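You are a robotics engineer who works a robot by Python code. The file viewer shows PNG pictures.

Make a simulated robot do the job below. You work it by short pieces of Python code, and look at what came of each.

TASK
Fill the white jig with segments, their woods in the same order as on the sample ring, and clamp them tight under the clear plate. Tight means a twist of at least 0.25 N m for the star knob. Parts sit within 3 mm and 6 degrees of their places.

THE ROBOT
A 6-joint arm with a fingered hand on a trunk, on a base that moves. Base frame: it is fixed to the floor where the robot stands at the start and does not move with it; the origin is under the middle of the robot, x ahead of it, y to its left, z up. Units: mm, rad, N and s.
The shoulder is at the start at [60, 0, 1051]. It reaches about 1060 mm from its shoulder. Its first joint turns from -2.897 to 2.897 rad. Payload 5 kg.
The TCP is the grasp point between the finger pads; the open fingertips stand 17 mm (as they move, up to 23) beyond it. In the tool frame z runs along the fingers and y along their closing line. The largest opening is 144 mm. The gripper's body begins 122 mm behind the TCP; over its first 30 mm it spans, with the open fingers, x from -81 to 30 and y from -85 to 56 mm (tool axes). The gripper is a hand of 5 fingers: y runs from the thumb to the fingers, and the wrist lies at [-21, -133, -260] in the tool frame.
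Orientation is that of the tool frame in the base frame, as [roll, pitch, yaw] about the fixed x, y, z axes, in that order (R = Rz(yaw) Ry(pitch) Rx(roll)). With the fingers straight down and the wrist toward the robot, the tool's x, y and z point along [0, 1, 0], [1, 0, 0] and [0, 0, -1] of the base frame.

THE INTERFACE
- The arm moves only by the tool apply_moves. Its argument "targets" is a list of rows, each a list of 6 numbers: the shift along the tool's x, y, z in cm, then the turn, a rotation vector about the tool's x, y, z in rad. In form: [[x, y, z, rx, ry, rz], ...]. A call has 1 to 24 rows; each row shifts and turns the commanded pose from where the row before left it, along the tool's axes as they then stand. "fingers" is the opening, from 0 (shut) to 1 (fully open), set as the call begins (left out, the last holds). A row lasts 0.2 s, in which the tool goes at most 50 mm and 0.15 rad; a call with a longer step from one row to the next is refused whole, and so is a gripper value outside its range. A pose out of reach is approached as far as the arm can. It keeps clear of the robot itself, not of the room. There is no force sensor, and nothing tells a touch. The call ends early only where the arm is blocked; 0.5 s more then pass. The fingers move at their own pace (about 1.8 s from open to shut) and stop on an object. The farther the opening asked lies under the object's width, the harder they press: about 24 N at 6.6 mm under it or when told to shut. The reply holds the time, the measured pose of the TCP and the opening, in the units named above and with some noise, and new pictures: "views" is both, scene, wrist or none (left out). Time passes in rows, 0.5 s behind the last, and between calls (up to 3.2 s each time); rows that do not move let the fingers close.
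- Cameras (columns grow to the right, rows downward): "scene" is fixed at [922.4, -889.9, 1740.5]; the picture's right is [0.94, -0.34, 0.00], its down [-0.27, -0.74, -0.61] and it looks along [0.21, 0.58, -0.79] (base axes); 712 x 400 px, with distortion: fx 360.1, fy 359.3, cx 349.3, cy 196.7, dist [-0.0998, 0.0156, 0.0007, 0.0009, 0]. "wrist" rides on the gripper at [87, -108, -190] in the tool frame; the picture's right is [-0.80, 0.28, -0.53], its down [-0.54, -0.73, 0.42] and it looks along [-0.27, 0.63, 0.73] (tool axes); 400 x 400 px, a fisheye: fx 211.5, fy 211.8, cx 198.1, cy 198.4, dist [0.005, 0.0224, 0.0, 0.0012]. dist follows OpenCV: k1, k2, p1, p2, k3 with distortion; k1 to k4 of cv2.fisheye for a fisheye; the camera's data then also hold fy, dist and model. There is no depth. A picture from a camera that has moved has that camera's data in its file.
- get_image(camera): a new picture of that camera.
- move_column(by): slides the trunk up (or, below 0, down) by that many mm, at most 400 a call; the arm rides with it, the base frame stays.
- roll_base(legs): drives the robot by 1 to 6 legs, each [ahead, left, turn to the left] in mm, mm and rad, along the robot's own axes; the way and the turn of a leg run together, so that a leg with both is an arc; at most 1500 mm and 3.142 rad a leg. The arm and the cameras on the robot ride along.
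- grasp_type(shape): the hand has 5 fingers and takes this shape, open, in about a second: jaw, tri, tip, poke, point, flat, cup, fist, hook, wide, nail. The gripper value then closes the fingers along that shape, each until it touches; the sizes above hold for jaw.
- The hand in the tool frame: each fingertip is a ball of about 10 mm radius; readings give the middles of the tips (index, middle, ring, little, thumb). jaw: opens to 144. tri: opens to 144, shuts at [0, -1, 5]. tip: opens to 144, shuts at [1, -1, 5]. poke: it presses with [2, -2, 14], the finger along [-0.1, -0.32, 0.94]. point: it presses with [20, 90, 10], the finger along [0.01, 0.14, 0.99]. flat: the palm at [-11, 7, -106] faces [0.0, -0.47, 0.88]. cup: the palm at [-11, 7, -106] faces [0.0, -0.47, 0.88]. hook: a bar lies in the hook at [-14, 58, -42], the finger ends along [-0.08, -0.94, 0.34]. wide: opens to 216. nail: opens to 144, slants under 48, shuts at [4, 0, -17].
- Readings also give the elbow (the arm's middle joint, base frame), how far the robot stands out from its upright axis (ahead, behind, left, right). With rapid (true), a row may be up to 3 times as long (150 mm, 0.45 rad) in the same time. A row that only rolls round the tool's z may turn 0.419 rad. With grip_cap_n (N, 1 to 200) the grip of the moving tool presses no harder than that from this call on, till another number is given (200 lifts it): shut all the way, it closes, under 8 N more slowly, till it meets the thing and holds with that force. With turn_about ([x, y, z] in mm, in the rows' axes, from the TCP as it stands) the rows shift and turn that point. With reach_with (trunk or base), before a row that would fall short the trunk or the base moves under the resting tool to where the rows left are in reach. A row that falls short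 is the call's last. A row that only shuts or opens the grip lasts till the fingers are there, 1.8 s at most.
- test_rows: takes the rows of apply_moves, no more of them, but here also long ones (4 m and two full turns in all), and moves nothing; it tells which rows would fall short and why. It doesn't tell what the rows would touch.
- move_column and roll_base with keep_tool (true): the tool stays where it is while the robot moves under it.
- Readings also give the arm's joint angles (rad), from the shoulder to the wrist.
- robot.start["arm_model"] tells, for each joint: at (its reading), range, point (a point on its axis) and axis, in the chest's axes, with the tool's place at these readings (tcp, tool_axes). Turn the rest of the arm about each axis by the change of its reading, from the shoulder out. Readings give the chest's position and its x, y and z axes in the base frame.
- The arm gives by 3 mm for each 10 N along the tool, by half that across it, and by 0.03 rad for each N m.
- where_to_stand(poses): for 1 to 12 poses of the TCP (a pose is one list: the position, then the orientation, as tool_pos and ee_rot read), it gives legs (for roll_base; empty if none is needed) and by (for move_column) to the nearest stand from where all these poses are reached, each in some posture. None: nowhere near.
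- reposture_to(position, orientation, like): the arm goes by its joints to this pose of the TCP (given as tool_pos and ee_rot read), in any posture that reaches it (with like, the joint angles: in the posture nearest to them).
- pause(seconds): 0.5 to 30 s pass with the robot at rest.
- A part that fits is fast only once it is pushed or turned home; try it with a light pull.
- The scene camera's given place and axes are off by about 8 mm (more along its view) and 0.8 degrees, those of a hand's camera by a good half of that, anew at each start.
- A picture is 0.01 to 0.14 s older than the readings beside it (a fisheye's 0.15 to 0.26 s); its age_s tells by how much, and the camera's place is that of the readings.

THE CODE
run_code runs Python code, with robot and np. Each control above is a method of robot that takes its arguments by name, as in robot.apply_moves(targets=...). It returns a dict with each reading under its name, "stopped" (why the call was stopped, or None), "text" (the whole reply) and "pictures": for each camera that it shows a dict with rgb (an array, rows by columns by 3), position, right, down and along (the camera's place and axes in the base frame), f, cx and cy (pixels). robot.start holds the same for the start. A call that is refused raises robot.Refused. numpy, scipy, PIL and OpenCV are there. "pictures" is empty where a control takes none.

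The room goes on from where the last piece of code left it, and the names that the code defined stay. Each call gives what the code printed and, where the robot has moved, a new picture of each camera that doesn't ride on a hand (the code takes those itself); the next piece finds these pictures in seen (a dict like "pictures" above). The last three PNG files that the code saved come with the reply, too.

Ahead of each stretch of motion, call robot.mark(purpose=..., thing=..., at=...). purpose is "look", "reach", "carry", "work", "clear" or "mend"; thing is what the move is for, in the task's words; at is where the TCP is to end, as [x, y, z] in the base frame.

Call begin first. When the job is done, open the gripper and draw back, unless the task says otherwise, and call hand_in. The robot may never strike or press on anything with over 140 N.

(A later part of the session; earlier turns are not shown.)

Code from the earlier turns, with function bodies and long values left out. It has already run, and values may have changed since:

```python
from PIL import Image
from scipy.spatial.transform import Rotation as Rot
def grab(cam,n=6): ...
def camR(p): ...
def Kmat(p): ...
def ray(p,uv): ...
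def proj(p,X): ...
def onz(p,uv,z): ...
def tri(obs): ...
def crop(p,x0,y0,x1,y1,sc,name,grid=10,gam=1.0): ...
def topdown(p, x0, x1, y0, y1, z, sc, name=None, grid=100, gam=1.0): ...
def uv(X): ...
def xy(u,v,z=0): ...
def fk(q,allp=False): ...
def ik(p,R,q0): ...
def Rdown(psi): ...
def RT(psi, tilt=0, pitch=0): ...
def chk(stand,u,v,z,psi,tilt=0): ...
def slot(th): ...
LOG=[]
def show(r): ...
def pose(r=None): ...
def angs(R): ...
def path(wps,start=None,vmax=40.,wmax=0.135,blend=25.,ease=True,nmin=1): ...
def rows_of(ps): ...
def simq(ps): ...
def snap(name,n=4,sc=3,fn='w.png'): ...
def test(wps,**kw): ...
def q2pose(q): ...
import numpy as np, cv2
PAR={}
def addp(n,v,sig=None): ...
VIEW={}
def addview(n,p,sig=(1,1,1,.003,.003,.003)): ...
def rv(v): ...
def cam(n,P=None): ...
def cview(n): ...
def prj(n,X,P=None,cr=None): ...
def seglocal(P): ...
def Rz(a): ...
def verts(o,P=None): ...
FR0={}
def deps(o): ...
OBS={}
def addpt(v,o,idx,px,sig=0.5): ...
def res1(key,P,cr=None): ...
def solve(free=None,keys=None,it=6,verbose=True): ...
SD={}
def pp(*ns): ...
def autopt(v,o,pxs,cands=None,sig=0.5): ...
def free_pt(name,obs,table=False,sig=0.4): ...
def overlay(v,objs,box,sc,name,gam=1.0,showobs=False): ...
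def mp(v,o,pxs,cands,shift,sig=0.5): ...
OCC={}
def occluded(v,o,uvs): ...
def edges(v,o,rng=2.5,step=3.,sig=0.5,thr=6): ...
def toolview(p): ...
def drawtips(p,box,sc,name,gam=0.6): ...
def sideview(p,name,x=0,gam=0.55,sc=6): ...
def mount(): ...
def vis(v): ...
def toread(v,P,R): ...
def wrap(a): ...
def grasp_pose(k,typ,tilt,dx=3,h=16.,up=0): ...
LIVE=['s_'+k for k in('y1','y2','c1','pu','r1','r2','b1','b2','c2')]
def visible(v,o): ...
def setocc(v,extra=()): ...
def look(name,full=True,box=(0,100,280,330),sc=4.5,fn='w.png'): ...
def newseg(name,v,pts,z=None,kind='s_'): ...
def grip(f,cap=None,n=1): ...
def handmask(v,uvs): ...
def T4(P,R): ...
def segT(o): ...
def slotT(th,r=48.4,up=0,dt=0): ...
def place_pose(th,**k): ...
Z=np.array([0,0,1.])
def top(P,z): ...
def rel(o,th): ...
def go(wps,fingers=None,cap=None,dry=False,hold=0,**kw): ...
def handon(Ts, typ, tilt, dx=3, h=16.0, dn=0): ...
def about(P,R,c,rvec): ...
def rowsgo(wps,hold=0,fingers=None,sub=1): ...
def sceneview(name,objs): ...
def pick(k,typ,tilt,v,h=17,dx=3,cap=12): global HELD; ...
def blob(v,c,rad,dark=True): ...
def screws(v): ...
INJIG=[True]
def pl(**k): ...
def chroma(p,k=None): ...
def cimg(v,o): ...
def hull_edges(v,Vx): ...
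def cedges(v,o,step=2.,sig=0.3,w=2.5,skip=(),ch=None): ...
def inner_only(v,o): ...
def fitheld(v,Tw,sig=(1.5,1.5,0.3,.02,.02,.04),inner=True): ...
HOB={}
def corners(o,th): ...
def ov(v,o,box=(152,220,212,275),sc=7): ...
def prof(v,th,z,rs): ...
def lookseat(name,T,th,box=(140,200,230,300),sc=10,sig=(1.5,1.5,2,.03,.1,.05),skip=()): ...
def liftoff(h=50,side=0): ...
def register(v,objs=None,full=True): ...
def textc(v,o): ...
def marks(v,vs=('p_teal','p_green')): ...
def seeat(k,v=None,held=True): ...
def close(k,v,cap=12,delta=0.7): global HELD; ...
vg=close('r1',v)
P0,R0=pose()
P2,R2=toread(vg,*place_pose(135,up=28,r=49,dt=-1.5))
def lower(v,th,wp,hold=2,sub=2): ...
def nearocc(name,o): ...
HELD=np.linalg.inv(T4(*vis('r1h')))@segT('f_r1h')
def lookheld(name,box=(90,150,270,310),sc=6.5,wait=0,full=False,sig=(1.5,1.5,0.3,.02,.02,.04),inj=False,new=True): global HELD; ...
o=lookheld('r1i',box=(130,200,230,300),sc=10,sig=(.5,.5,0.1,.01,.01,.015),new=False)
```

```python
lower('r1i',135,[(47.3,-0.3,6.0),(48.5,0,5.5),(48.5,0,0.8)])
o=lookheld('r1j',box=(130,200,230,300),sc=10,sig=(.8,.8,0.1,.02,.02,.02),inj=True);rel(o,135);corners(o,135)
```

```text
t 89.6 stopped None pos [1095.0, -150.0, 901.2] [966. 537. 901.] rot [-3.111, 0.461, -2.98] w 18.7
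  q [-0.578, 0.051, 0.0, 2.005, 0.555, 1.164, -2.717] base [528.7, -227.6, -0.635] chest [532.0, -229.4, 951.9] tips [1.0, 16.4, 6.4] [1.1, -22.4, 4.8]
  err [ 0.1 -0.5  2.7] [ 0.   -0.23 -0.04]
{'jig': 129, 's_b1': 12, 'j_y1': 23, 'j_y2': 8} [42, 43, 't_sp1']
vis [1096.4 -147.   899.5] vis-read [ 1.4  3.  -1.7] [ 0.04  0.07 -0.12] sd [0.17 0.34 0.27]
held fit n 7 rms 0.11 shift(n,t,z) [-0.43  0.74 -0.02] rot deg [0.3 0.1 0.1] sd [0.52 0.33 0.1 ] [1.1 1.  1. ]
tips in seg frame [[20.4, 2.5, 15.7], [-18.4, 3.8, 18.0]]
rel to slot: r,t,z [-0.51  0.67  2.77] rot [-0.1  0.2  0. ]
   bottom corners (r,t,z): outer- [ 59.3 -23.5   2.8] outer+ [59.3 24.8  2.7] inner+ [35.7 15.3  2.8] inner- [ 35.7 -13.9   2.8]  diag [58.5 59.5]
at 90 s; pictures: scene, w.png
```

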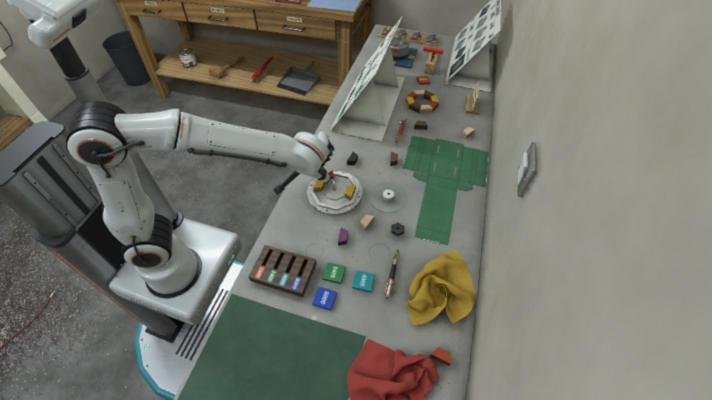

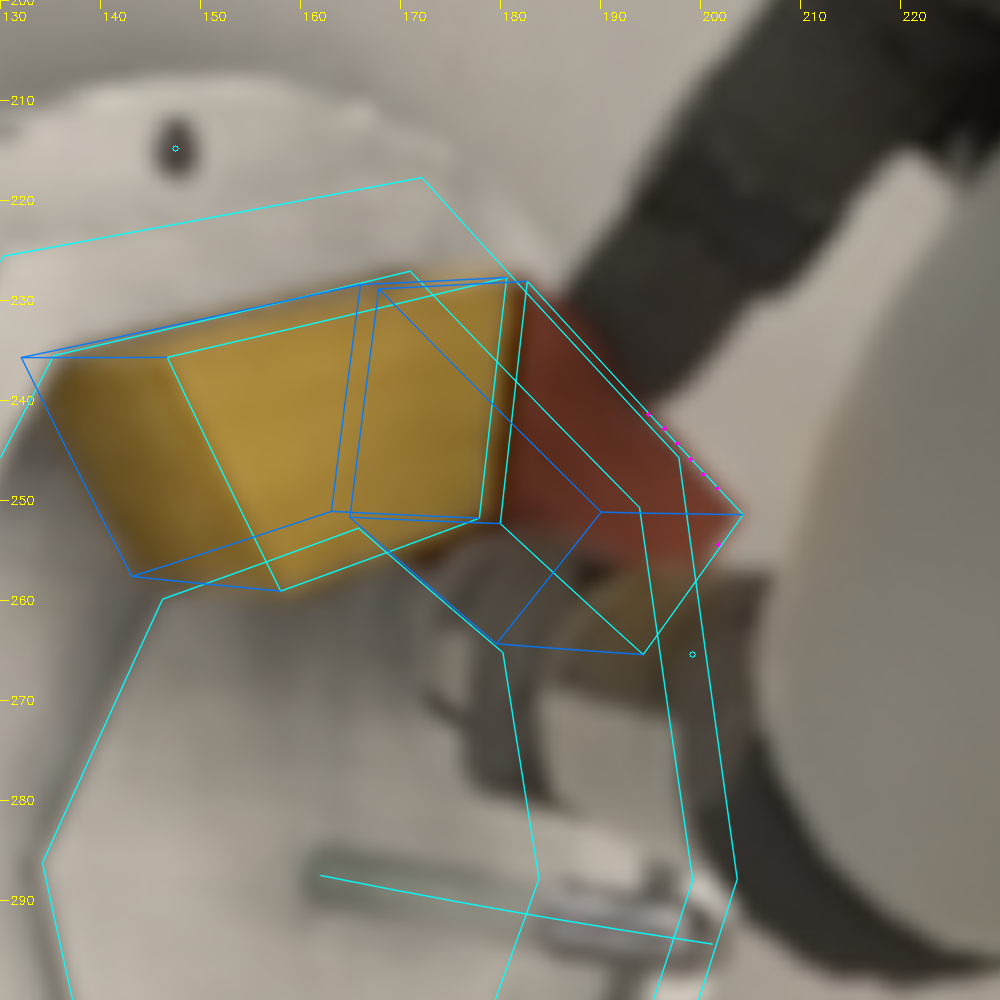

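```python
P0,R0=pose()
rowsgo([(P0-2.2*Z,R0)],hold=2)
o=lookheld('r1k',box=(130,200,230,300),sc=10,sig=(.8,.8,0.1,.02,.02,.02),inj=True);rel(o,135);corners(o,135)
```

```text
t 90.3 stopped None pos [1095.0, -150.0, 901.1] [966. 537. 901.] rot [-3.113, 0.462, -2.983] w 18.7
  q [-0.576, 0.051, 0.0, 2.005, 0.559, 1.164, -2.721] base [528.7, -227.6, -0.635] chest [531.9, -229.4, 951.9] tips [1.0, 16.4, 6.4] [1.1, -22.4, 4.8]
  err [0.  0.  2.1] [ 0.11 -0.04 -0.12]
{'jig': 128, 's_b1': 11, 'j_y1': 22, 'j_y2': 8} [42, 43, 't_sp1']
vis [1096.5 -147.   899.4] vis-read [ 1.5  3.  -1.7] [ 0.03  0.04 -0.09] sd [0.17 0.34 0.27]
held fit n 7 rms 0.1 shift(n,t,z) [-0.07  0.22 -0.  ] rot deg [0.1 0.  0. ] sd [0.5  0.33 0.1 ] [1.1 1.  1. ]
tips in seg frame [[20.4, 2.3, 15.7], [-18.3, 3.6, 18.0]]
rel to slot: r,t,z [-0.55  0.83  2.66] rot [-0.1  0.1 -0. ]
   bottom corners (r,t,z): outer- [ 59.2 -23.3   2.7] outer+ [59.3 25.   2.6] inner+ [35.7 15.5  2.7] inner- [ 35.6 -13.8   2.7]  diag [58.4 59.6]
at 90 s; pictures: scene, w.png
```

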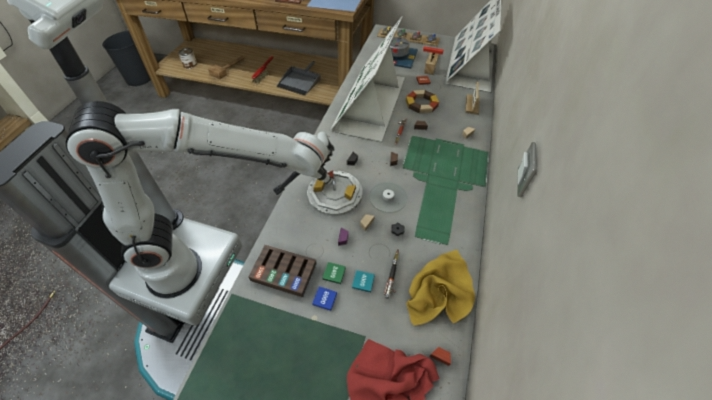

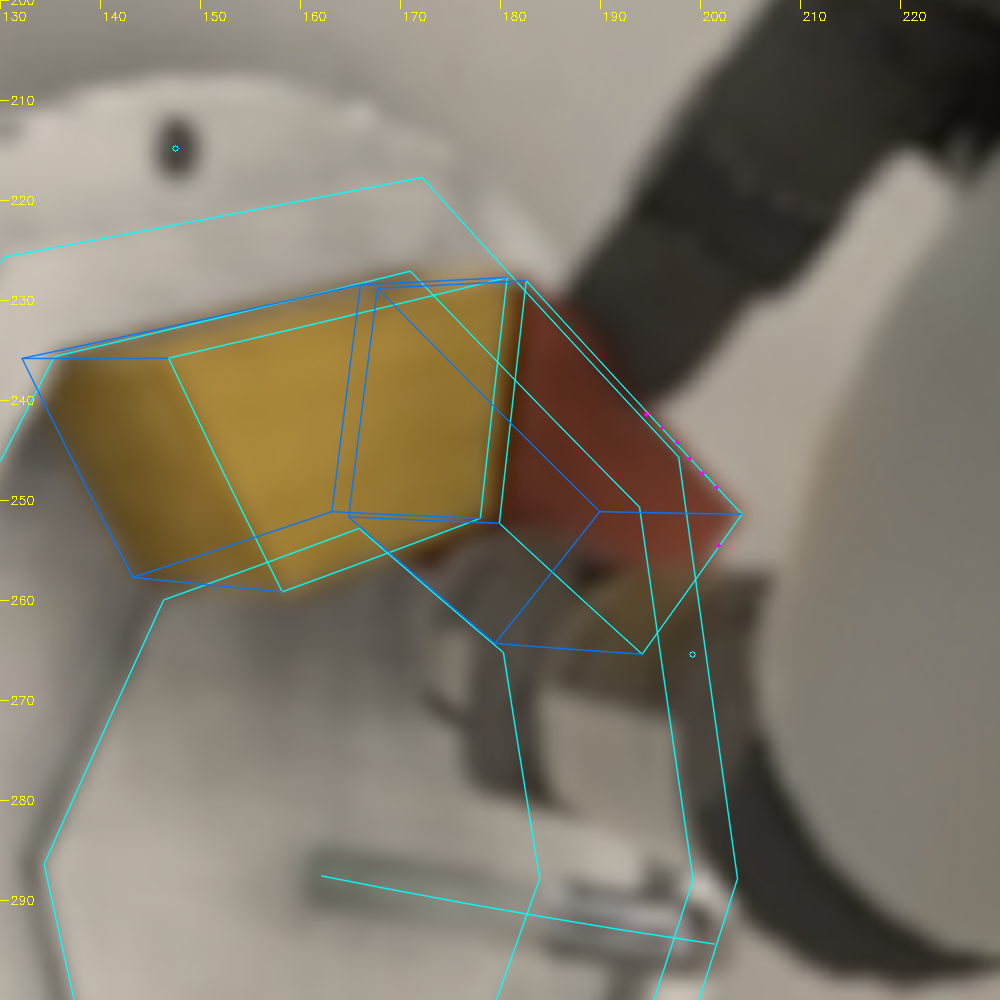

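```python
P0,R0=pose();T=slotT(135);nn,tv=T[:3,0],T[:3,1]
rowsgo([(P0+4.5*Z,R0),(P0+4.5*Z+1.3*nn-0.3*tv,R0),(P0+0.8*Z+1.1*nn-0.3*tv,R0)],hold=2,sub=2)
HELD=np.linalg.inv(T4(*vis('r1h')))@segT('f_r1h')
o=lookheld('r1l',box=(130,200,230,300),sc=10,sig=(.5,.3,0.1,.01,.01,.015),inj=True);rel(o,135);corners(o,135)
print(LOG[-1]['text'])
```

```text
t 92.0 stopped None pos [1096.0, -149.0, 900.0] [966. 538. 900.] rot [-3.11, 0.461, -2.982] w 18.9
  q [-0.579, 0.052, 0.0, 2.004, 0.555, 1.161, -2.716] base [528.7, -227.6, -0.635] chest [531.8, -229.6, 951.9] tips [1.0, 16.6, 5.6] [1.1, -22.4, 4.8]
  err [ 0.9 -0.1 -1.9] [-0.16  0.03 -0.02]
{'jig': 132, 's_b1': 12, 'j_y1': 23, 'j_y2': 9} [42, 43, 't_sp1']
vis [1097.2 -146.2  899.3] vis-read [ 1.2  2.8 -0.7] [-0.08  0.01 -0.1 ] sd [0.17 0.33 0.26]
held fit n 7 rms 0.3 shift(n,t,z) [-0.74  0.07 -0.08] rot deg [ 0.4 -0.5 -0.8] sd [0.47 0.21 0.1 ] [0.6 0.6 0.8]
tips in seg frame [[20.7, 4.2, 16.3], [-18.3, 4.5, 18.2]]
rel to slot: r,t,z [ 0.1  -1.23  2.49] rot [-0.2 -0.2 -1.1]
   bottom corners (r,t,z): outer- [ 59.5 -25.6   2.6] outer+ [60.3 22.7  2.5] inner+ [36.6 13.6  2.4] inner- [ 36.  -15.6   2.5]  diag [60.1 58.7]
time_s: 92.0
tool_pos: [1096.0, -149.0, 900.0]
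ee_rot: [-3.11, 0.461, -2.982]
gripper_width: 18.9
shape: tip
fingertips: [[1.0, 16.6, 5.6], [-11.4, -3.3, -83.9], [-35.9, -5.6, -93.3], [-52.0, -7.2, -99.9], [1.1, -22.4, 4.8]]
joint angles: [-0.579, 0.052, 0.0, 2.004, 0.555, 1.161, -2.716]
elbow: [636.4, -269.6, 1304.9]
joints allow a turn about the tool's z of: [1.222, -0.524]
trunk travel left (down, up): [-360.0, 230.0]
robot x, y, heading: [528.7, -227.6, -0.635]
stands out: [485.0, 319.0, 445.0, 319.0]
chest position: [531.8, -229.6, 951.9]
chest axes: [[0.8062, -0.5917, -0.0004], [0.5917, 0.8062, -0.0008], [0.0008, 0.0004, 1.0]]
at 92 s; pictures: scene, w.png
```

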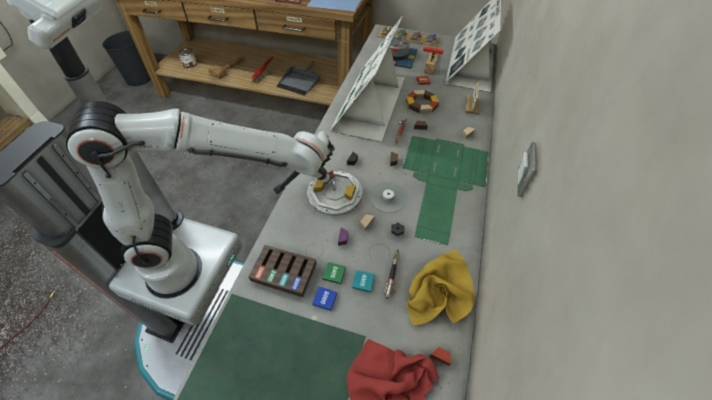

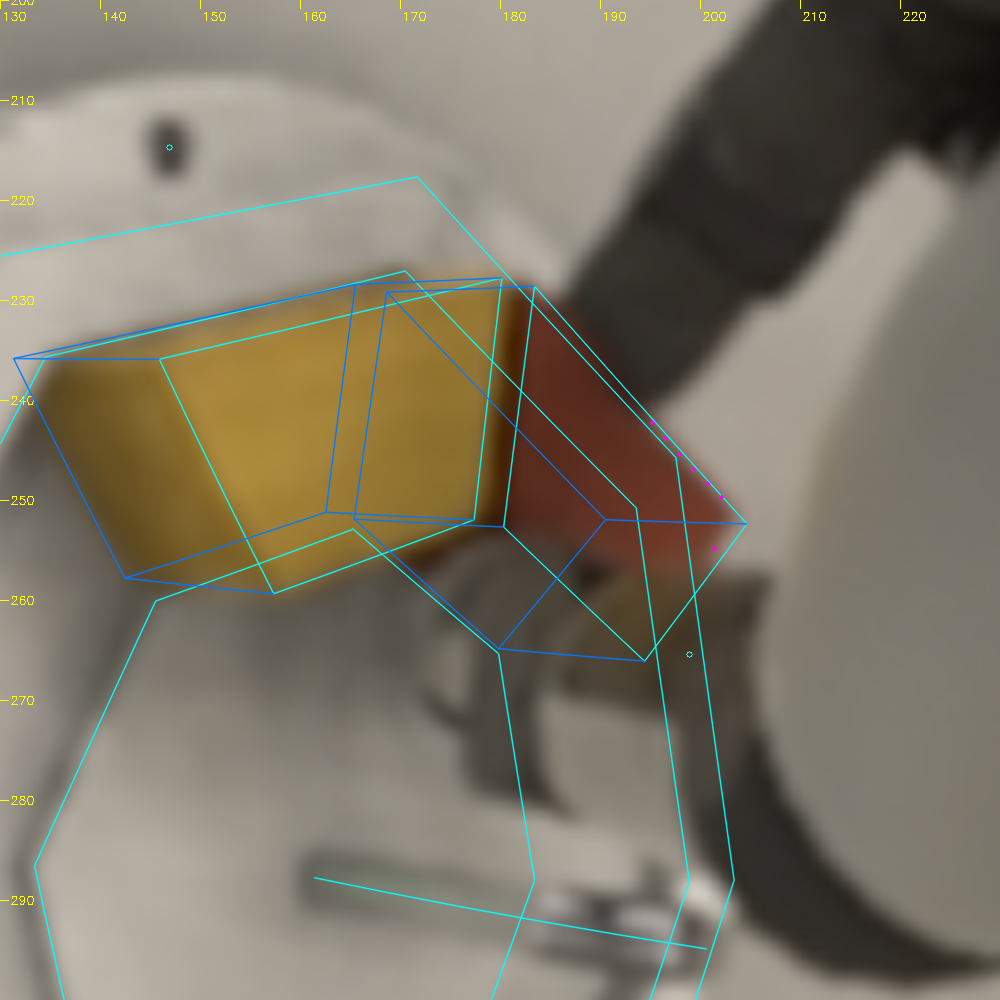

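```python
P0,R0=pose()
rowsgo([(P0+1.5*Z-0.7*nn+0.3*tv,R0)])
robot.mark(purpose='clear',thing='red segment',at=[float(a) for a in pose()[0]+[0,0,60]])
r=grip(0.225,n=3)
def lookseat(name,T,th,box=(130,200,230,300),sc=10,sig=(1.5,1.5,0.1,.05,.1,.05),skip=()):
    p=snap(name,n=6,fn=None);p['held']=True;addview(name,p,(1.5,1.5,1.2,.002,.002,.002))
    FR0['f_'+name]=T[:3,:3];addp('f_'+name,np.r_[T[:3,3],0,0,0]);hull=cv2.convexHull(prj(name,verts('f_'+name)).astype(np.float32))
    objs=[q for q in ['jig']+LIVE if visible(name,q) and q not in skip]
    for rng in(4,3,2):
        setocc(name,[('x',hull)]);ns=[edges(name,q,rng=rng) for q in objs]
        if rng==2:
            screws(name)
            for q in objs:
                if q!='jig' and q[2]!='b': cedges(name,q);inner_only(name,q)
        solve(free=['v_'+name],keys=[k for k in OBS if k[0]==name],it=3,verbose=False)
    Pv,Rv=vis(name);print('vis',Pv.round(1),'vis-read',(Pv-p['P']).round(1))
    OCC[name]=nearocc(name,'f_'+name);INJIG[0]=True;f,_=fitheld(name,T,sig=sig);rel(f,th);corners(f,th);INJIG[0]=False
    Tt=np.linalg.inv(slotT(th,r=0))@T4(*vis(name))
    print('tips in slot',[(Tt@np.r_[t,1])[:3].round(1).tolist() for t in np.array(p['r']['fingertips'])[[0,4]]])
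    overlay(name,['jig',f],box,sc,'w.png',gam=0.8);return f
lookseat('r1m',slotT(135,r=48.2,up=0),135)
crop(VIEW['r1m'],130,200,230,300,10,'b.png',gam=0.7);
```

```text
t 92.4 stopped None pos [1095.8, -149.3, 900.1] [966. 538. 900.] rot [-3.111, 0.46, -2.984] w 18.9
  q [-0.579, 0.051, 0.0, 2.004, 0.555, 1.162, -2.716] base [528.7, -227.6, -0.635] chest [532.1, -229.4, 951.8] tips [0.6, 16.8, 5.9] [-0.6, -23.3, 3.8]
  err [-0.   0.4 -1.4] [ 0.04  0.06 -0.09]
t 94.3 stopped None pos [1095.9, -149.2, 900.2] [966. 538. 900.] rot [-3.109, 0.459, -2.983] w 31.9
  q [-0.579, 0.052, 0.0, 2.004, 0.553, 1.162, -2.716] base [528.7, -227.6, -0.635] chest [532.1, -229.3, 951.8] tips [-0.3, 27.6, 6.0] [0.1, -27.9, 4.5]
vis [1096.8 -146.1  898.3] vis-read [ 0.9  3.1 -1.9]
held fit n 16 rms 0.17 shift(n,t,z) [-0.4   0.35 -0.  ] rot deg [-1.7  0.8 -1.3] sd [0.38 0.38 0.1 ] [1.6 2.5 1.8]
rel to slot: r,t,z [-0.2   0.35 -0.  ] rot [-1.7  0.8 -1.3]
   bottom corners (r,t,z): outer- [ 59.1 -24.    0.6] outer+ [60.1 24.2 -0.9] inner+ [36.3 15.2 -0.3] inner- [ 35.7 -14.    0.6]  diag [58.8 59.6]
tips in slot [[79.9, 1.5, 17.8], [24.5, 3.4, 20.5]]
at 94 s; pictures: scene, w.png, b.png
```

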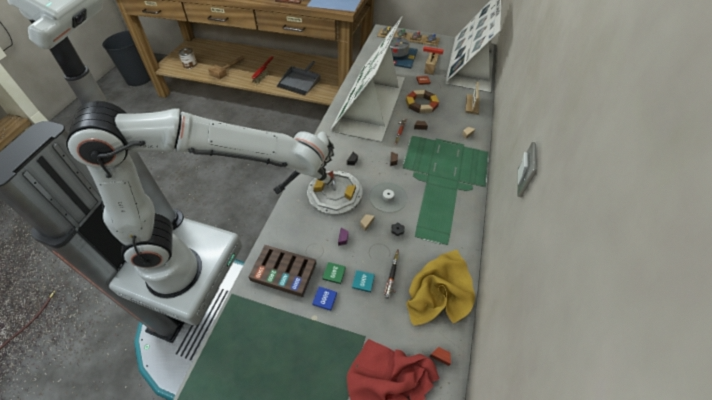

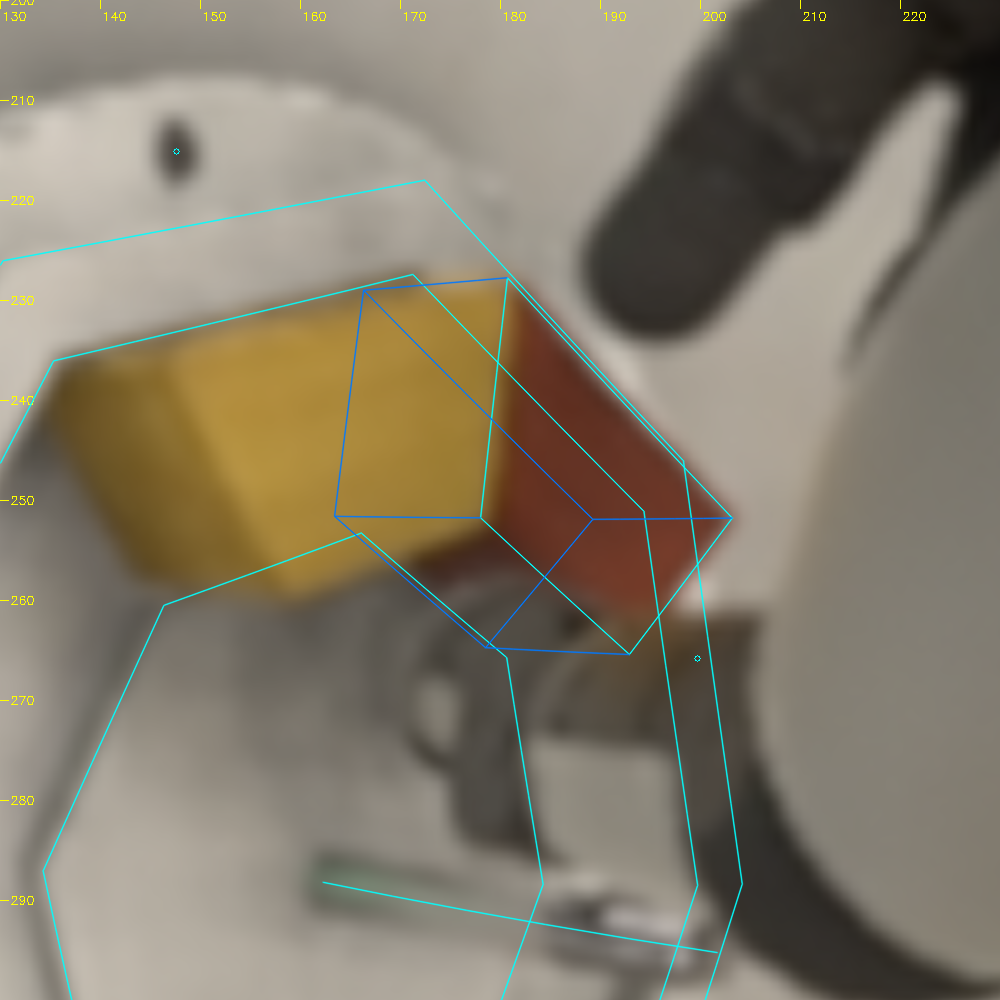

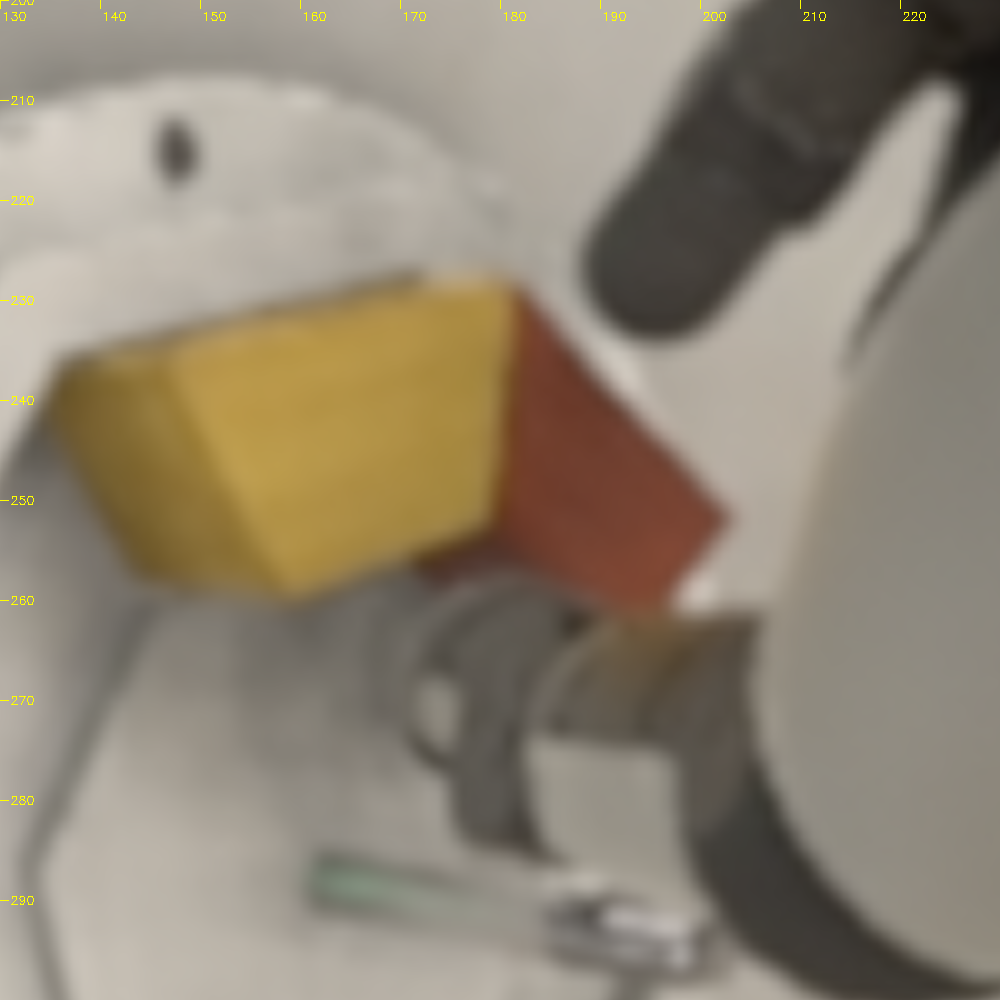

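```python
def addj(k,th,f):
    T=segT(f);addp('j_'+k,[T[0,3],T[1,3],PAR['jig'][2]+np.radians(th)],(2,2,0.03));LIVE.append('j_'+k)
addj('r1',135,'f_r1m')
zt=PAR['zt'][0];SC=cview('S')
print('wall',[uv(onz(SC,q,zt)[0]) for q in[(465,399),(469,360),(475,310),(488,170),(491,130)]],[uv(onz(cview('r1a'),q,zt)[0]) for q in[(217,325),(208,370),(256,120)]])
print('r2',uv(verts('s_r2').mean(0)),'c2',uv(verts('s_c2').mean(0)))
HANDP=np.array([[-82,56,-100],[-82,0,-150],[-82,-60,-160],[-82,40,-75],[-70,52,-48],[-70,5,-50],[-48,52,-38],[-25,52,-36],[34,56,-100],[34,-85,-150],[30,-70,-60],[22,55,-45],[105,-108,-190],[87,-130,-200],[87,-108,-215]])
def handpts(P,R): return np.array([uv(P+R@h) for h in HANDP])
for tl in(22,26):
    P,R=grasp_pose('r2','T',tl,h=17.5);hp=handpts(P,R);print(tl,angs(R),'max u',hp[:,0].max(),'min z',hp[:,2].min(),'thumb',uv(P+R@[0,-34,5]))
topdown(SC,1100,1280,-830,-680,zt+20,6,'a.png',20);
```

```text
wall [array([1474.,   47.,  861.]), array([1470.,  134.,  861.]), array([1469.,  261.,  861.]), array([1461.,  763.,  861.]), array([1458.,  974.,  861.])] [array([1478.,  106.,  861.]), array([1489.,   24.,  861.]), array([1487.,  805.,  861.])]
r2 [1404.  123.  871.] c2 [1371.  922.  871.]
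22 (np.float64(82.09), np.float64(22.0), np.float64(-0.0)) max u 1453.0 min z 917.0 thumb [1397.   91.  879.]
26 (np.float64(82.09), np.float64(26.0), np.float64(0.0)) max u 1448.0 min z 914.0 thumb [1397.   91.  879.]
at 94 s; pictures: a.png
```

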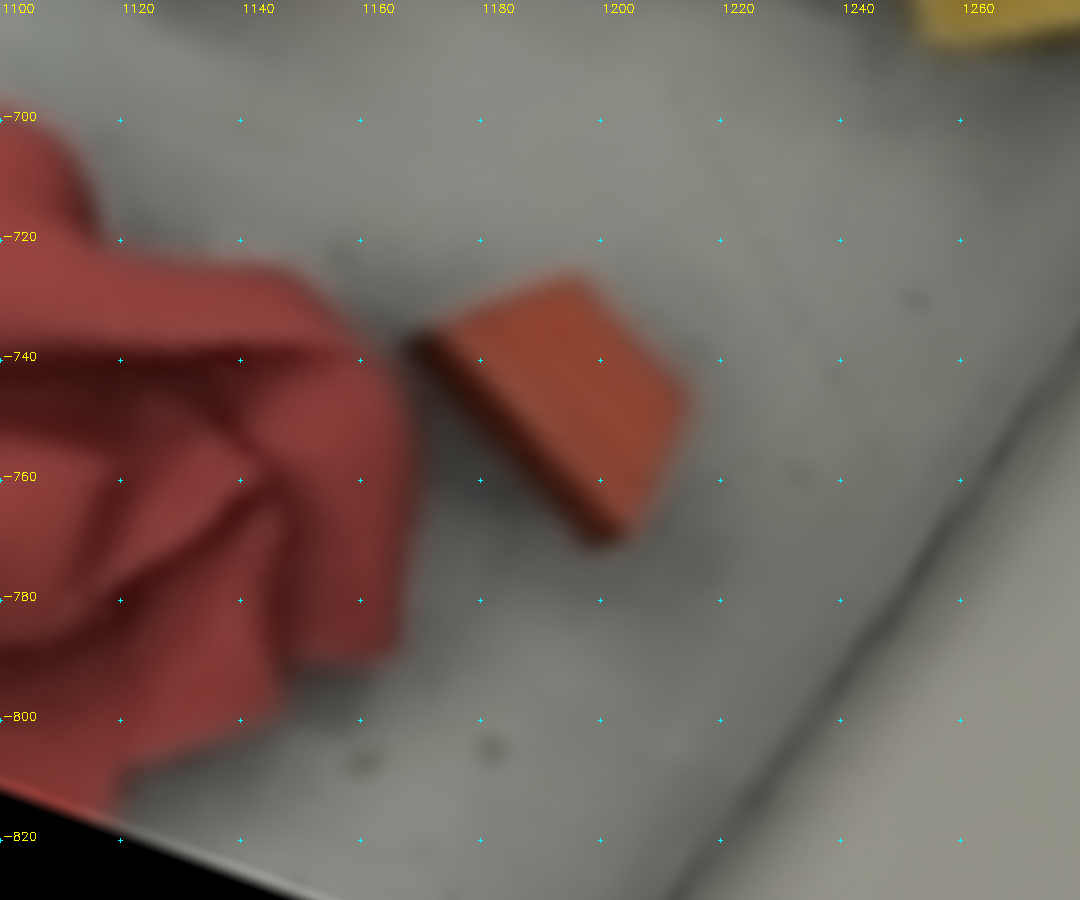

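```python
liftoff(48,4)
P,R=grasp_pose('r2','T',22,up=32,h=17.5,dx=-3);P=P+3*RT(82)[:,1];Pt,Rt=toread('r1m',P,R);P0,R0=pose()
robot.mark(purpose='reach',thing='second red segment',at=[float(a) for a in grasp_pose('r2','T',22,dx=-3)[0]])
go([(top(P0,972)+xy(15,-20),R0),(top(Pt,958)+xy(-20,20),Rt),(Pt,Rt)],fingers=0.26,blend=25,hold=2,vmax=45,wmax=0.145)
p=snap('r2a',fn=None);addview('r2a',p);objs=register('r2a',full=False);marks('r2a');solve(it=2)
overlay('r2a',objs,(0,0,400,400),3,'w.png');pp('zt','s_r2');print(SD['v_r2a'][:3])
crop(p,110,200,260,350,7,'b.png',gam=0.7);
```

```text
t 95.6 stopped None pos [1091.9, -149.0, 945.7] [963. 536. 946.] rot [-3.108, 0.462, -2.98] w 31.9
  q [-0.578, -0.002, 0.0, 1.946, 0.471, 1.255, -2.649] base [528.7, -227.6, -0.635] chest [532.1, -229.3, 951.8] tips [-0.3, 27.6, 6.0] [0.1, -27.9, 4.5]
  err [-0.1  0.8 -2.5] [-0.02 -0.18  0.15]
rows 16 ikerr 0.0 max dq [0.09 0.11 0.16 0.04 0.06 0.07] qend [ 0.2   0.84  0.81  0.28  1.47 -2.33] reach ok
t 100.0 stopped None pos [1199.7, -747.9, 918.1] [1408.  122.  918.] rot [-3.134, 0.381, 2.364] w 34.9
  q [0.201, 0.834, 0.0, 0.81, 0.274, 1.475, -2.327] base [528.7, -227.6, -0.635] chest [531.5, -230.1, 952.9] tips [0.6, 27.8, 5.9] [-0.1, -29.9, 4.6]
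  err [-0.1 -2.6  1. ] [-0.09  0.38  0.1 ] angs [82.16, 21.83, 0.4]
{'s_c1': 7, 's_r2': 35}
vis-read [ 0.2  3.3 -1.4] [ 0.13  0.06 -0.19] sd [0.59 0.48 0.55]
n 9937 rms 0.385 mad 0.243
zt [860.42] +- [0.819]
s_r2 [1197.86, -743.55, -2.37] +- [0.743, 0.642, 0.008]
[0.6891117  0.66315914 0.55661481]
at 100 s; pictures: scene, w.png, b.png
```

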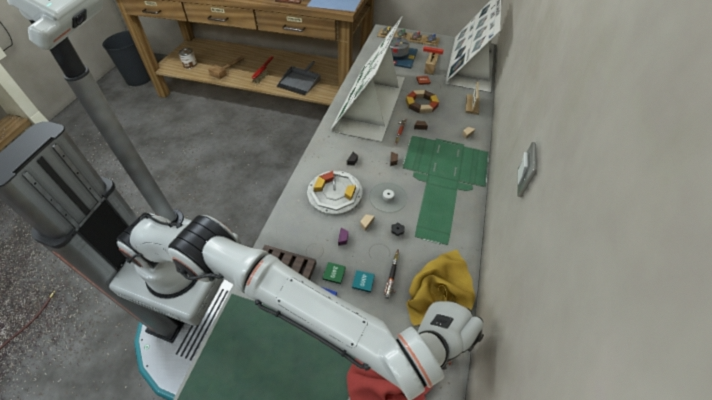

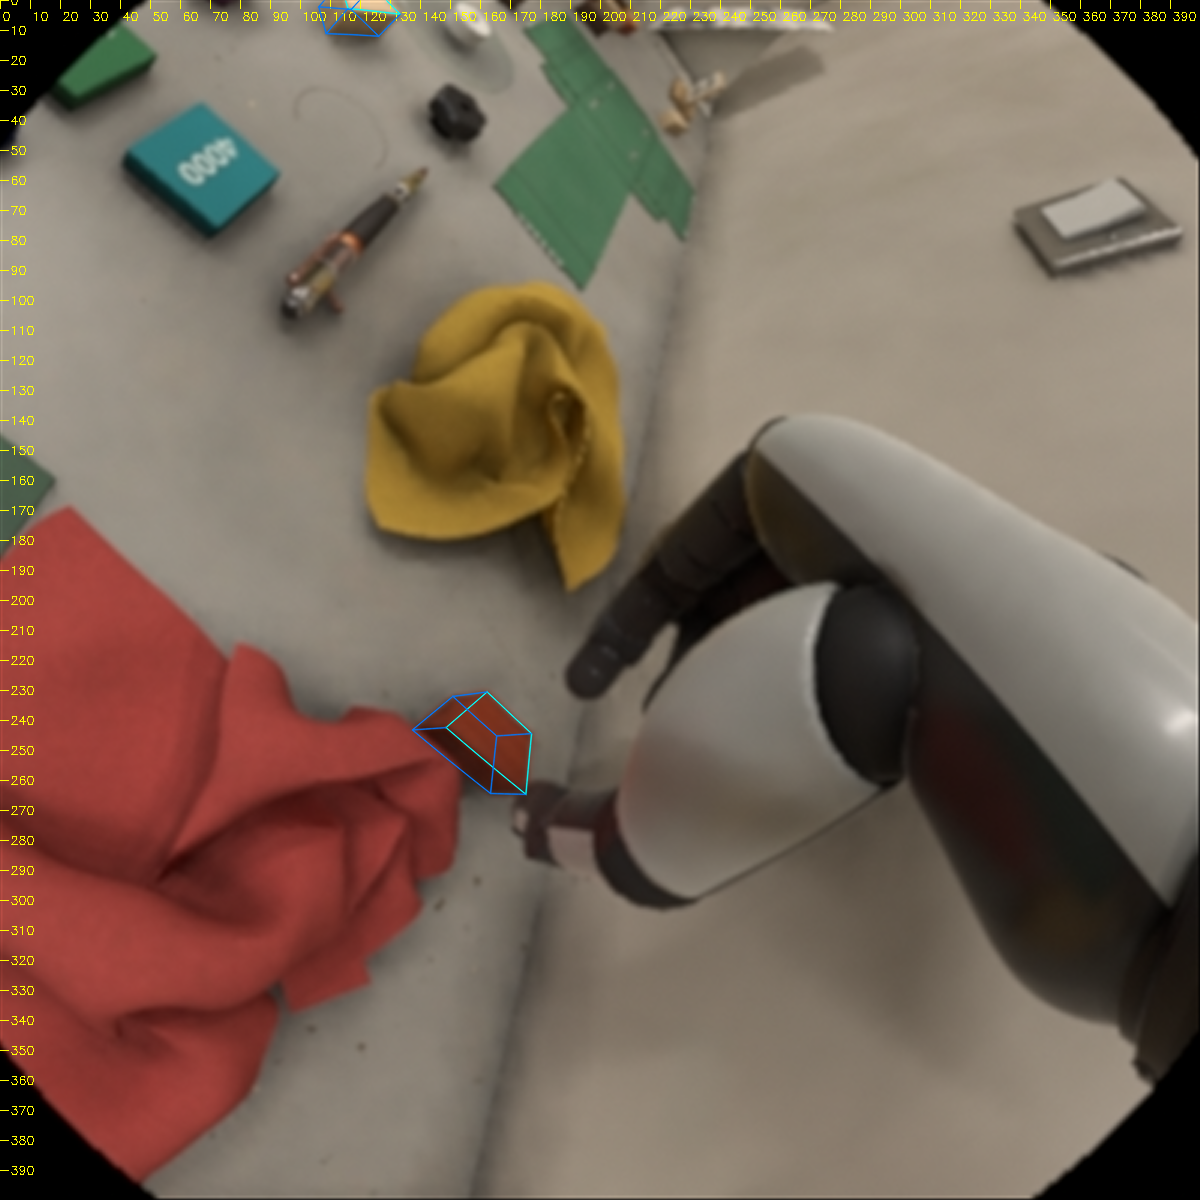

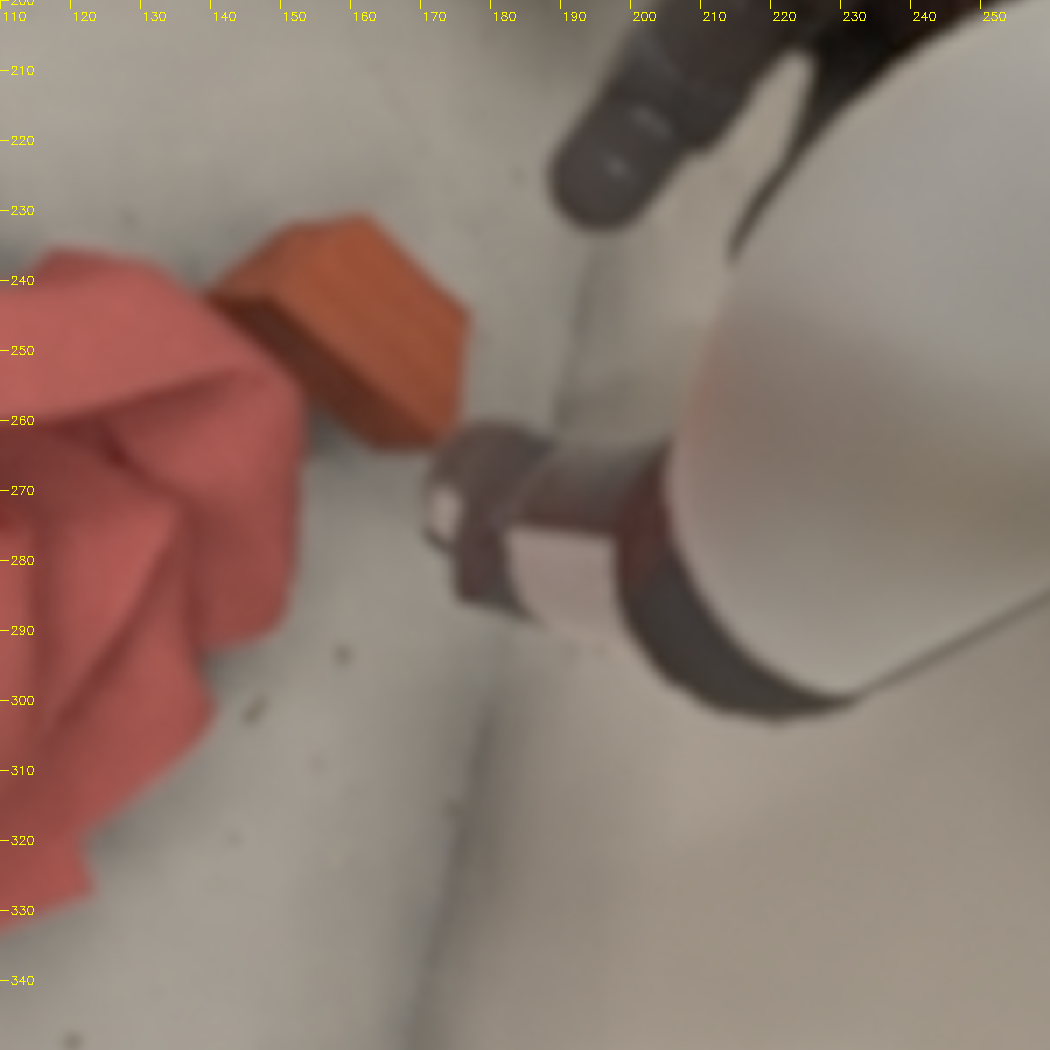

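```python
free_pt('sp7',{'r2a':(159,293.3),'S':(448.5,382.7)},True,0.3);free_pt('sp8',{'r2a':(146,301.5),'S':(440.3,387)},True,0.4)
addpt('r2a','t_card1',0,(164.5,62),0.6);addpt('r2a','t_card2',0,(194.5,96.7),0.6);addpt('r2a','t_mat',0,(18.5,160),0.6)
solve(it=2);print((vis('r2a')[0]-VIEW['r2a']['P']).round(1),SD['v_r2a'][:3].round(2))
for k in OBS:
    if k[0]=='r2a' and k[2]=='p': print(k,(res1(k,PAR)*OBS[k]['sig']).round(1))
P,R=grasp_pose('r2','T',22,h=17.5,dx=-3);P=P+2*RT(82)[:,1]
for a,b in[((145,252.5),(426,358)),((150.5,290),(438.5,378)),((153,257),(433,361)),((132,237.5),(420,353.5))]:
    X,e=tri([(cview('r2a'),a),(cview('S'),b)]);print((X-[0,0,PAR['zt'][0]]).round(0),e,'in tool',(R.T@(X-P)).round(0))
```

```text
n 9951 rms 0.384 mad 0.243
[ 0.4  3.4 -1.3] [0.67 0.64 0.53]
('r2a', 'p_teal', 'p') [-0.   0.1]
('r2a', 't_sp7', 'p') [0.  0.1]
('r2a', 't_sp8', 'p') [ 0.1 -0.1]
('r2a', 't_card1', 'p') [-0.3 -0.2]
('r2a', 't_card2', 'p') [-0.5  0.3]
('r2a', 't_mat', 'p') [ 0. -0.]
[1154. -742.   35.] [array([ 0.1, -0.2]), array([-0. ,  0.1])] in tool [ 26. -33. -24.]
[1167. -788.   14.] [array([ 0.4, -0.5]), array([-0.1,  0.3])] in tool [ -5. -56.  11.]
[1169. -751.   27.] [array([-0.3,  0.7]), array([ 0.1, -0.4])] in tool [ 13. -29. -10.]
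[1149. -726.   26.] [array([-0.2,  0.5]), array([ 0. , -0.2])] in tool [ 44. -26. -21.]
at 100 s; pictures: none, as the robot has not moved
```

```python
P,R=grasp_pose('r2','T',23,h=17.5,dx=-6);P=P+1.8*RT(82)[:,1];print(handpts(P,R)[:,0].max())
go([toread('r2a',P+20*Z,R),toread('r2a',P,R)],vmax=10,blend=5,hold=2)
def spots(v):
    out=[]
    for o,rr in(('t_sp7',1.6),('t_sp8',1.8)):
        X=verts(o)[0];c=prj(v,X)[0];dist=np.linalg.norm(X-cam(v)[0])
        if not handmask(v,c+np.array([[0,0],[4,0],[-4,0],[0,4],[0,-4]])).any():
            b=blob(v,c,1.5)
            if b is not None: addpt(v,o,0,b,0.25);out.append(o)
    return out
v=seeat('r2','r2a',held=False);overlay(v,['s_r2'],(120,180,260,330),7,'w.png',gam=0.7);
```

```text
1462.0
rows 5 ikerr 0.0 max dq [0.   0.02 0.05 0.04 0.06 0.01] qend [ 0.2   0.83  0.91  0.36  1.35 -2.35] reach ok
t 101.5 stopped None pos [1202.5, -745.8, 883.8] [1409.  125.  884.] rot [3.139, 0.397, 2.343] w 34.9
  q [0.199, 0.82, 0.0, 0.925, 0.36, 1.351, -2.351] base [528.7, -227.6, -0.635] chest [531.5, -230.1, 952.9] tips [0.6, 27.8, 5.9] [-0.1, -29.9, 4.6]
  err [ 0.2  2.3 -0.6] [ 0.4   0.15 -0.04] angs [81.17, 22.75, -0.14]
{'s_r2': 25} ['p_teal'] vis-read [ 2.1  2.4 -1.6] sd [0.46 0.43 0.4 ]
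G in seg frame [-4.   6.3 16.5]
at 102 s; pictures: scene, w.png
```

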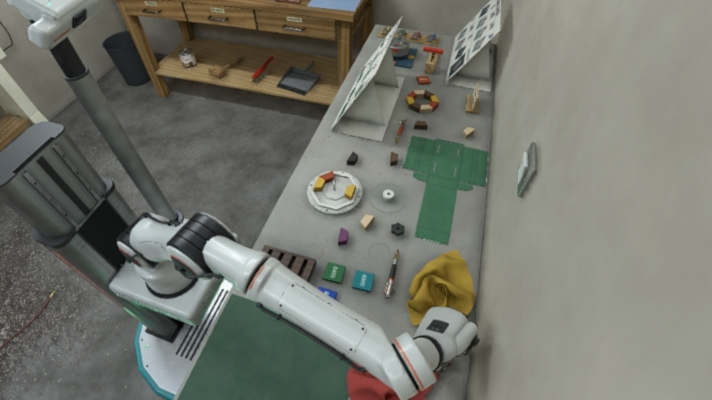

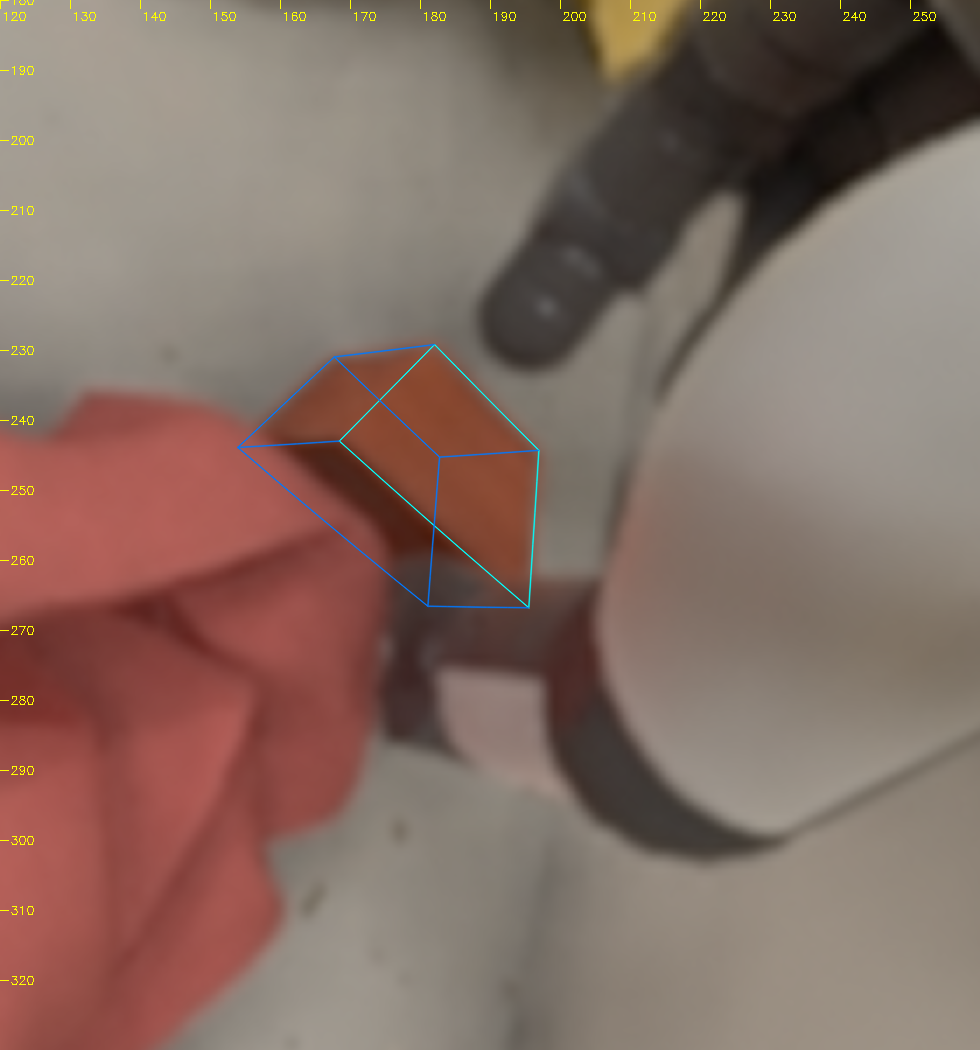

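```python
def close(k,v,cap=12,delta=0.4,occ=(),Tinit=None):
    global HELD
    r=grip(0,cap,n=2);name=k+'_g%d'%len(VIEW);p=snap(name,n=6,fn=None);p['held']=True
    for a in('position','right','down','along'): p[a]=VIEW[v][a]
    addview(name,p,(1.2,1.2,1.0,.002,.002,.002));PAR['v_'+name][:]=PAR['v_'+v];LIVE.remove('s_'+k)
    OCC[name]=list(occ);INJIG[0]=False
    T=segT('s_'+k).copy();Tt=np.linalg.inv(T)@T4(*vis(name));tips=np.array(r['fingertips'])[[0,4]]
    mid=(Tt@np.r_[tips.mean(0)+[0,0.9,0],1])[:3];T[:3,3]+=T[:3,0]*mid[0]
    o,HELD=fitheld(name,T,sig=(1.5,1.5,0.1,.008,.008,.04))
    print('tips in seg frame',[(np.linalg.inv(HELD)@np.r_[t,1])[:3].round(1).tolist() for t in tips])
    T=segT(o);d=cam(name)[0]-(T[:3,3]+10*Z);T[:3,3]+=d/d[2]*delta;HELD=np.linalg.inv(T4(*vis(name)))@T
    Image.fromarray(ov(name,o,(140,210,230,290),10)).save('g.png')
    return name
print(spots(v));solve(free=['v_'+v],keys=[q for q in OBS if q[0]==v],it=3);print((vis(v)[0]-VIEW[v]['P']).round(1))
cloth=('cl',np.float32([(120,236),(148,237),(160,243),(175,255),(177,275),(168,296),(120,330)]).reshape(-1,1,2))
vg=close('r2',v,occ=[cloth])
```

```text
['t_sp7', 't_sp8']
n 38 rms 0.222 mad 0.142
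[ 1.8  2.4 -1.4]
t 103.2 stopped None pos [1202.5, -745.8, 884.0] [1409.  125.  884.] rot [3.139, 0.397, 2.343] w 17.5
  q [0.199, 0.82, 0.0, 0.925, 0.36, 1.351, -2.353] base [528.7, -227.6, -0.635] chest [531.6, -230.1, 952.9] tips [0.8, 18.1, 6.8] [0.3, -20.9, 3.5]
held fit n 16 rms 0.15 shift(n,t,z) [-0.33  0.54  0.02] rot deg [0.3 0.2 0.9] sd [0.27 0.19 0.1 ] [0.4 0.4 1. ]
tips in seg frame [[-18.2, 6.2, 15.3], [20.8, 4.9, 18.6]]
at 103 s; pictures: scene, g.png
```

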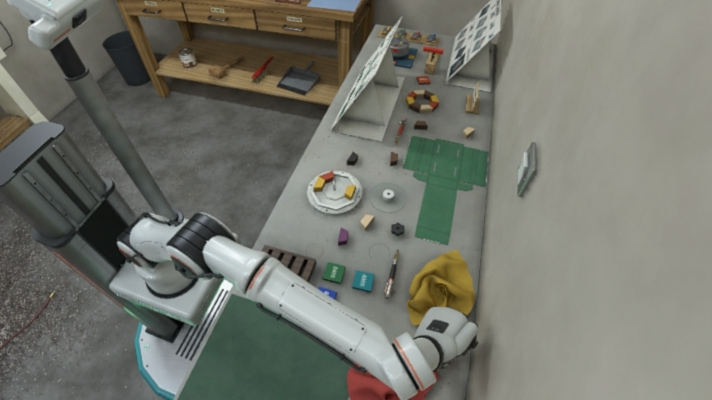

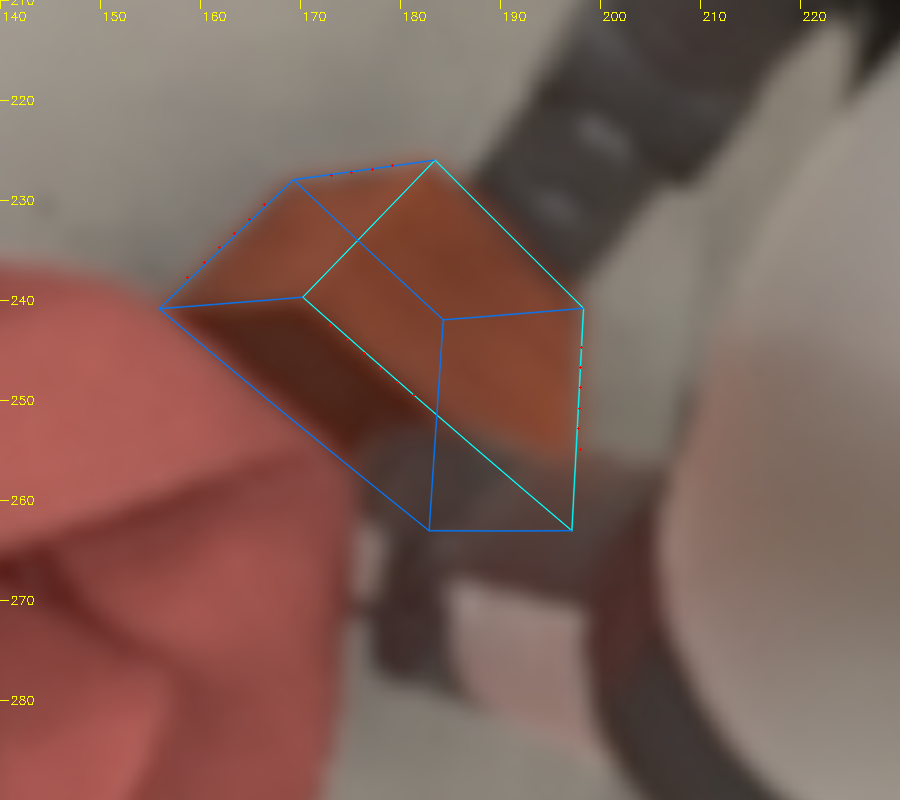

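```python
robot.mark(purpose='carry',thing='second red segment',at=[float(a) for a in place_pose(-45)[0]])
P0,R0=pose();P2,R2=toread(vg,*place_pose(-45,up=28,r=49.5,dt=-1.5));print(angs(R2))
go([(P0+15*Z+4*R0[:,1],R0),(top(P0,945)+6*R0[:,1],R0),(top(P0*0.7+P2*0.3,965),RT(100,23)),(top(P2,962)+8*slotT(-45)[:3,0],R2),(P2,R2)],vmax=42,blend=14,hold=2)
o=lookheld('r2h',box=(100,120,260,320),sc=6,sig=(1.5,1.5,0.2,.03,.03,.04),full=True);rel(o,-45);corners(o,-45)
for q,th in(('j_y1',0),('j_y2',180),('j_r1',135)): rel(q,th)
```

```text
(np.float64(135.24), np.float64(22.42), np.float64(0.02))
rows 16 ikerr 0.0 max dq [0.07 0.1  0.14 0.05 0.09 0.09] qend [-0.38  0.18  1.78  0.36  1.48 -2.82] reach ok
t 107.6 stopped None pos [1119.8, -247.7, 923.4] [1044.  474.  923.] rot [-3.136, 0.39, -2.997] w 17.4
  q [-0.377, 0.176, 0.0, 1.787, 0.365, 1.466, -2.822] base [528.7, -227.6, -0.635] chest [532.1, -228.2, 953.6] tips [0.8, 18.1, 6.8] [1.0, -22.6, 4.3]
  err [ 0.6  0.4 -2.1] [-0.28  0.03 -0.21] angs [135.03, 22.35, 0.29]
n 10225 rms 0.383 mad 0.24
{'jig': 86, 's_c1': 36, 's_pu': 53, 's_b1': 0, 'j_y1': 2, 'j_y2': 9, 'j_r1': 12} [43, 't_sp1']
vis [1120.7 -244.7  921.6] vis-read [ 0.9  3.  -1.8] [0.02 0.11 0.1 ] sd [0.48 0.53 0.33]
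held fit n 20 rms 0.17 shift(n,t,z) [ 1.24 -1.06 -0.04] rot deg [-0.  -0.9 -2.9] sd [0.33 0.25 0.2 ] [0.9 1.3 0.9]
tips in seg frame [[-19.8, 6.6, 15.2], [20.9, 7.0, 16.9]]
rel to slot: r,t,z [ 1.65 -2.72 25.73] rot [-0.2 -1.1 -3.1]
   bottom corners (r,t,z): outer- [ 60.1 -27.4  26. ] outer+ [62.7 20.7 25.9] inner+ [38.7 12.4 25.5] inner- [ 37.2 -16.6  25.6]  diag [61.9 59. ]
rel to slot: r,t,z [ 0.58 -0.04  0.  ] rot [0.  0.  0.2]
rel to slot: r,t,z [ 0.31 -0.4   0.  ] rot [ 0.   0.  -0.2]
rel to slot: r,t,z [0.03 0.51 0.  ] rot [ 0.   0.  -0.5]
at 108 s; pictures: scene, w.png
```

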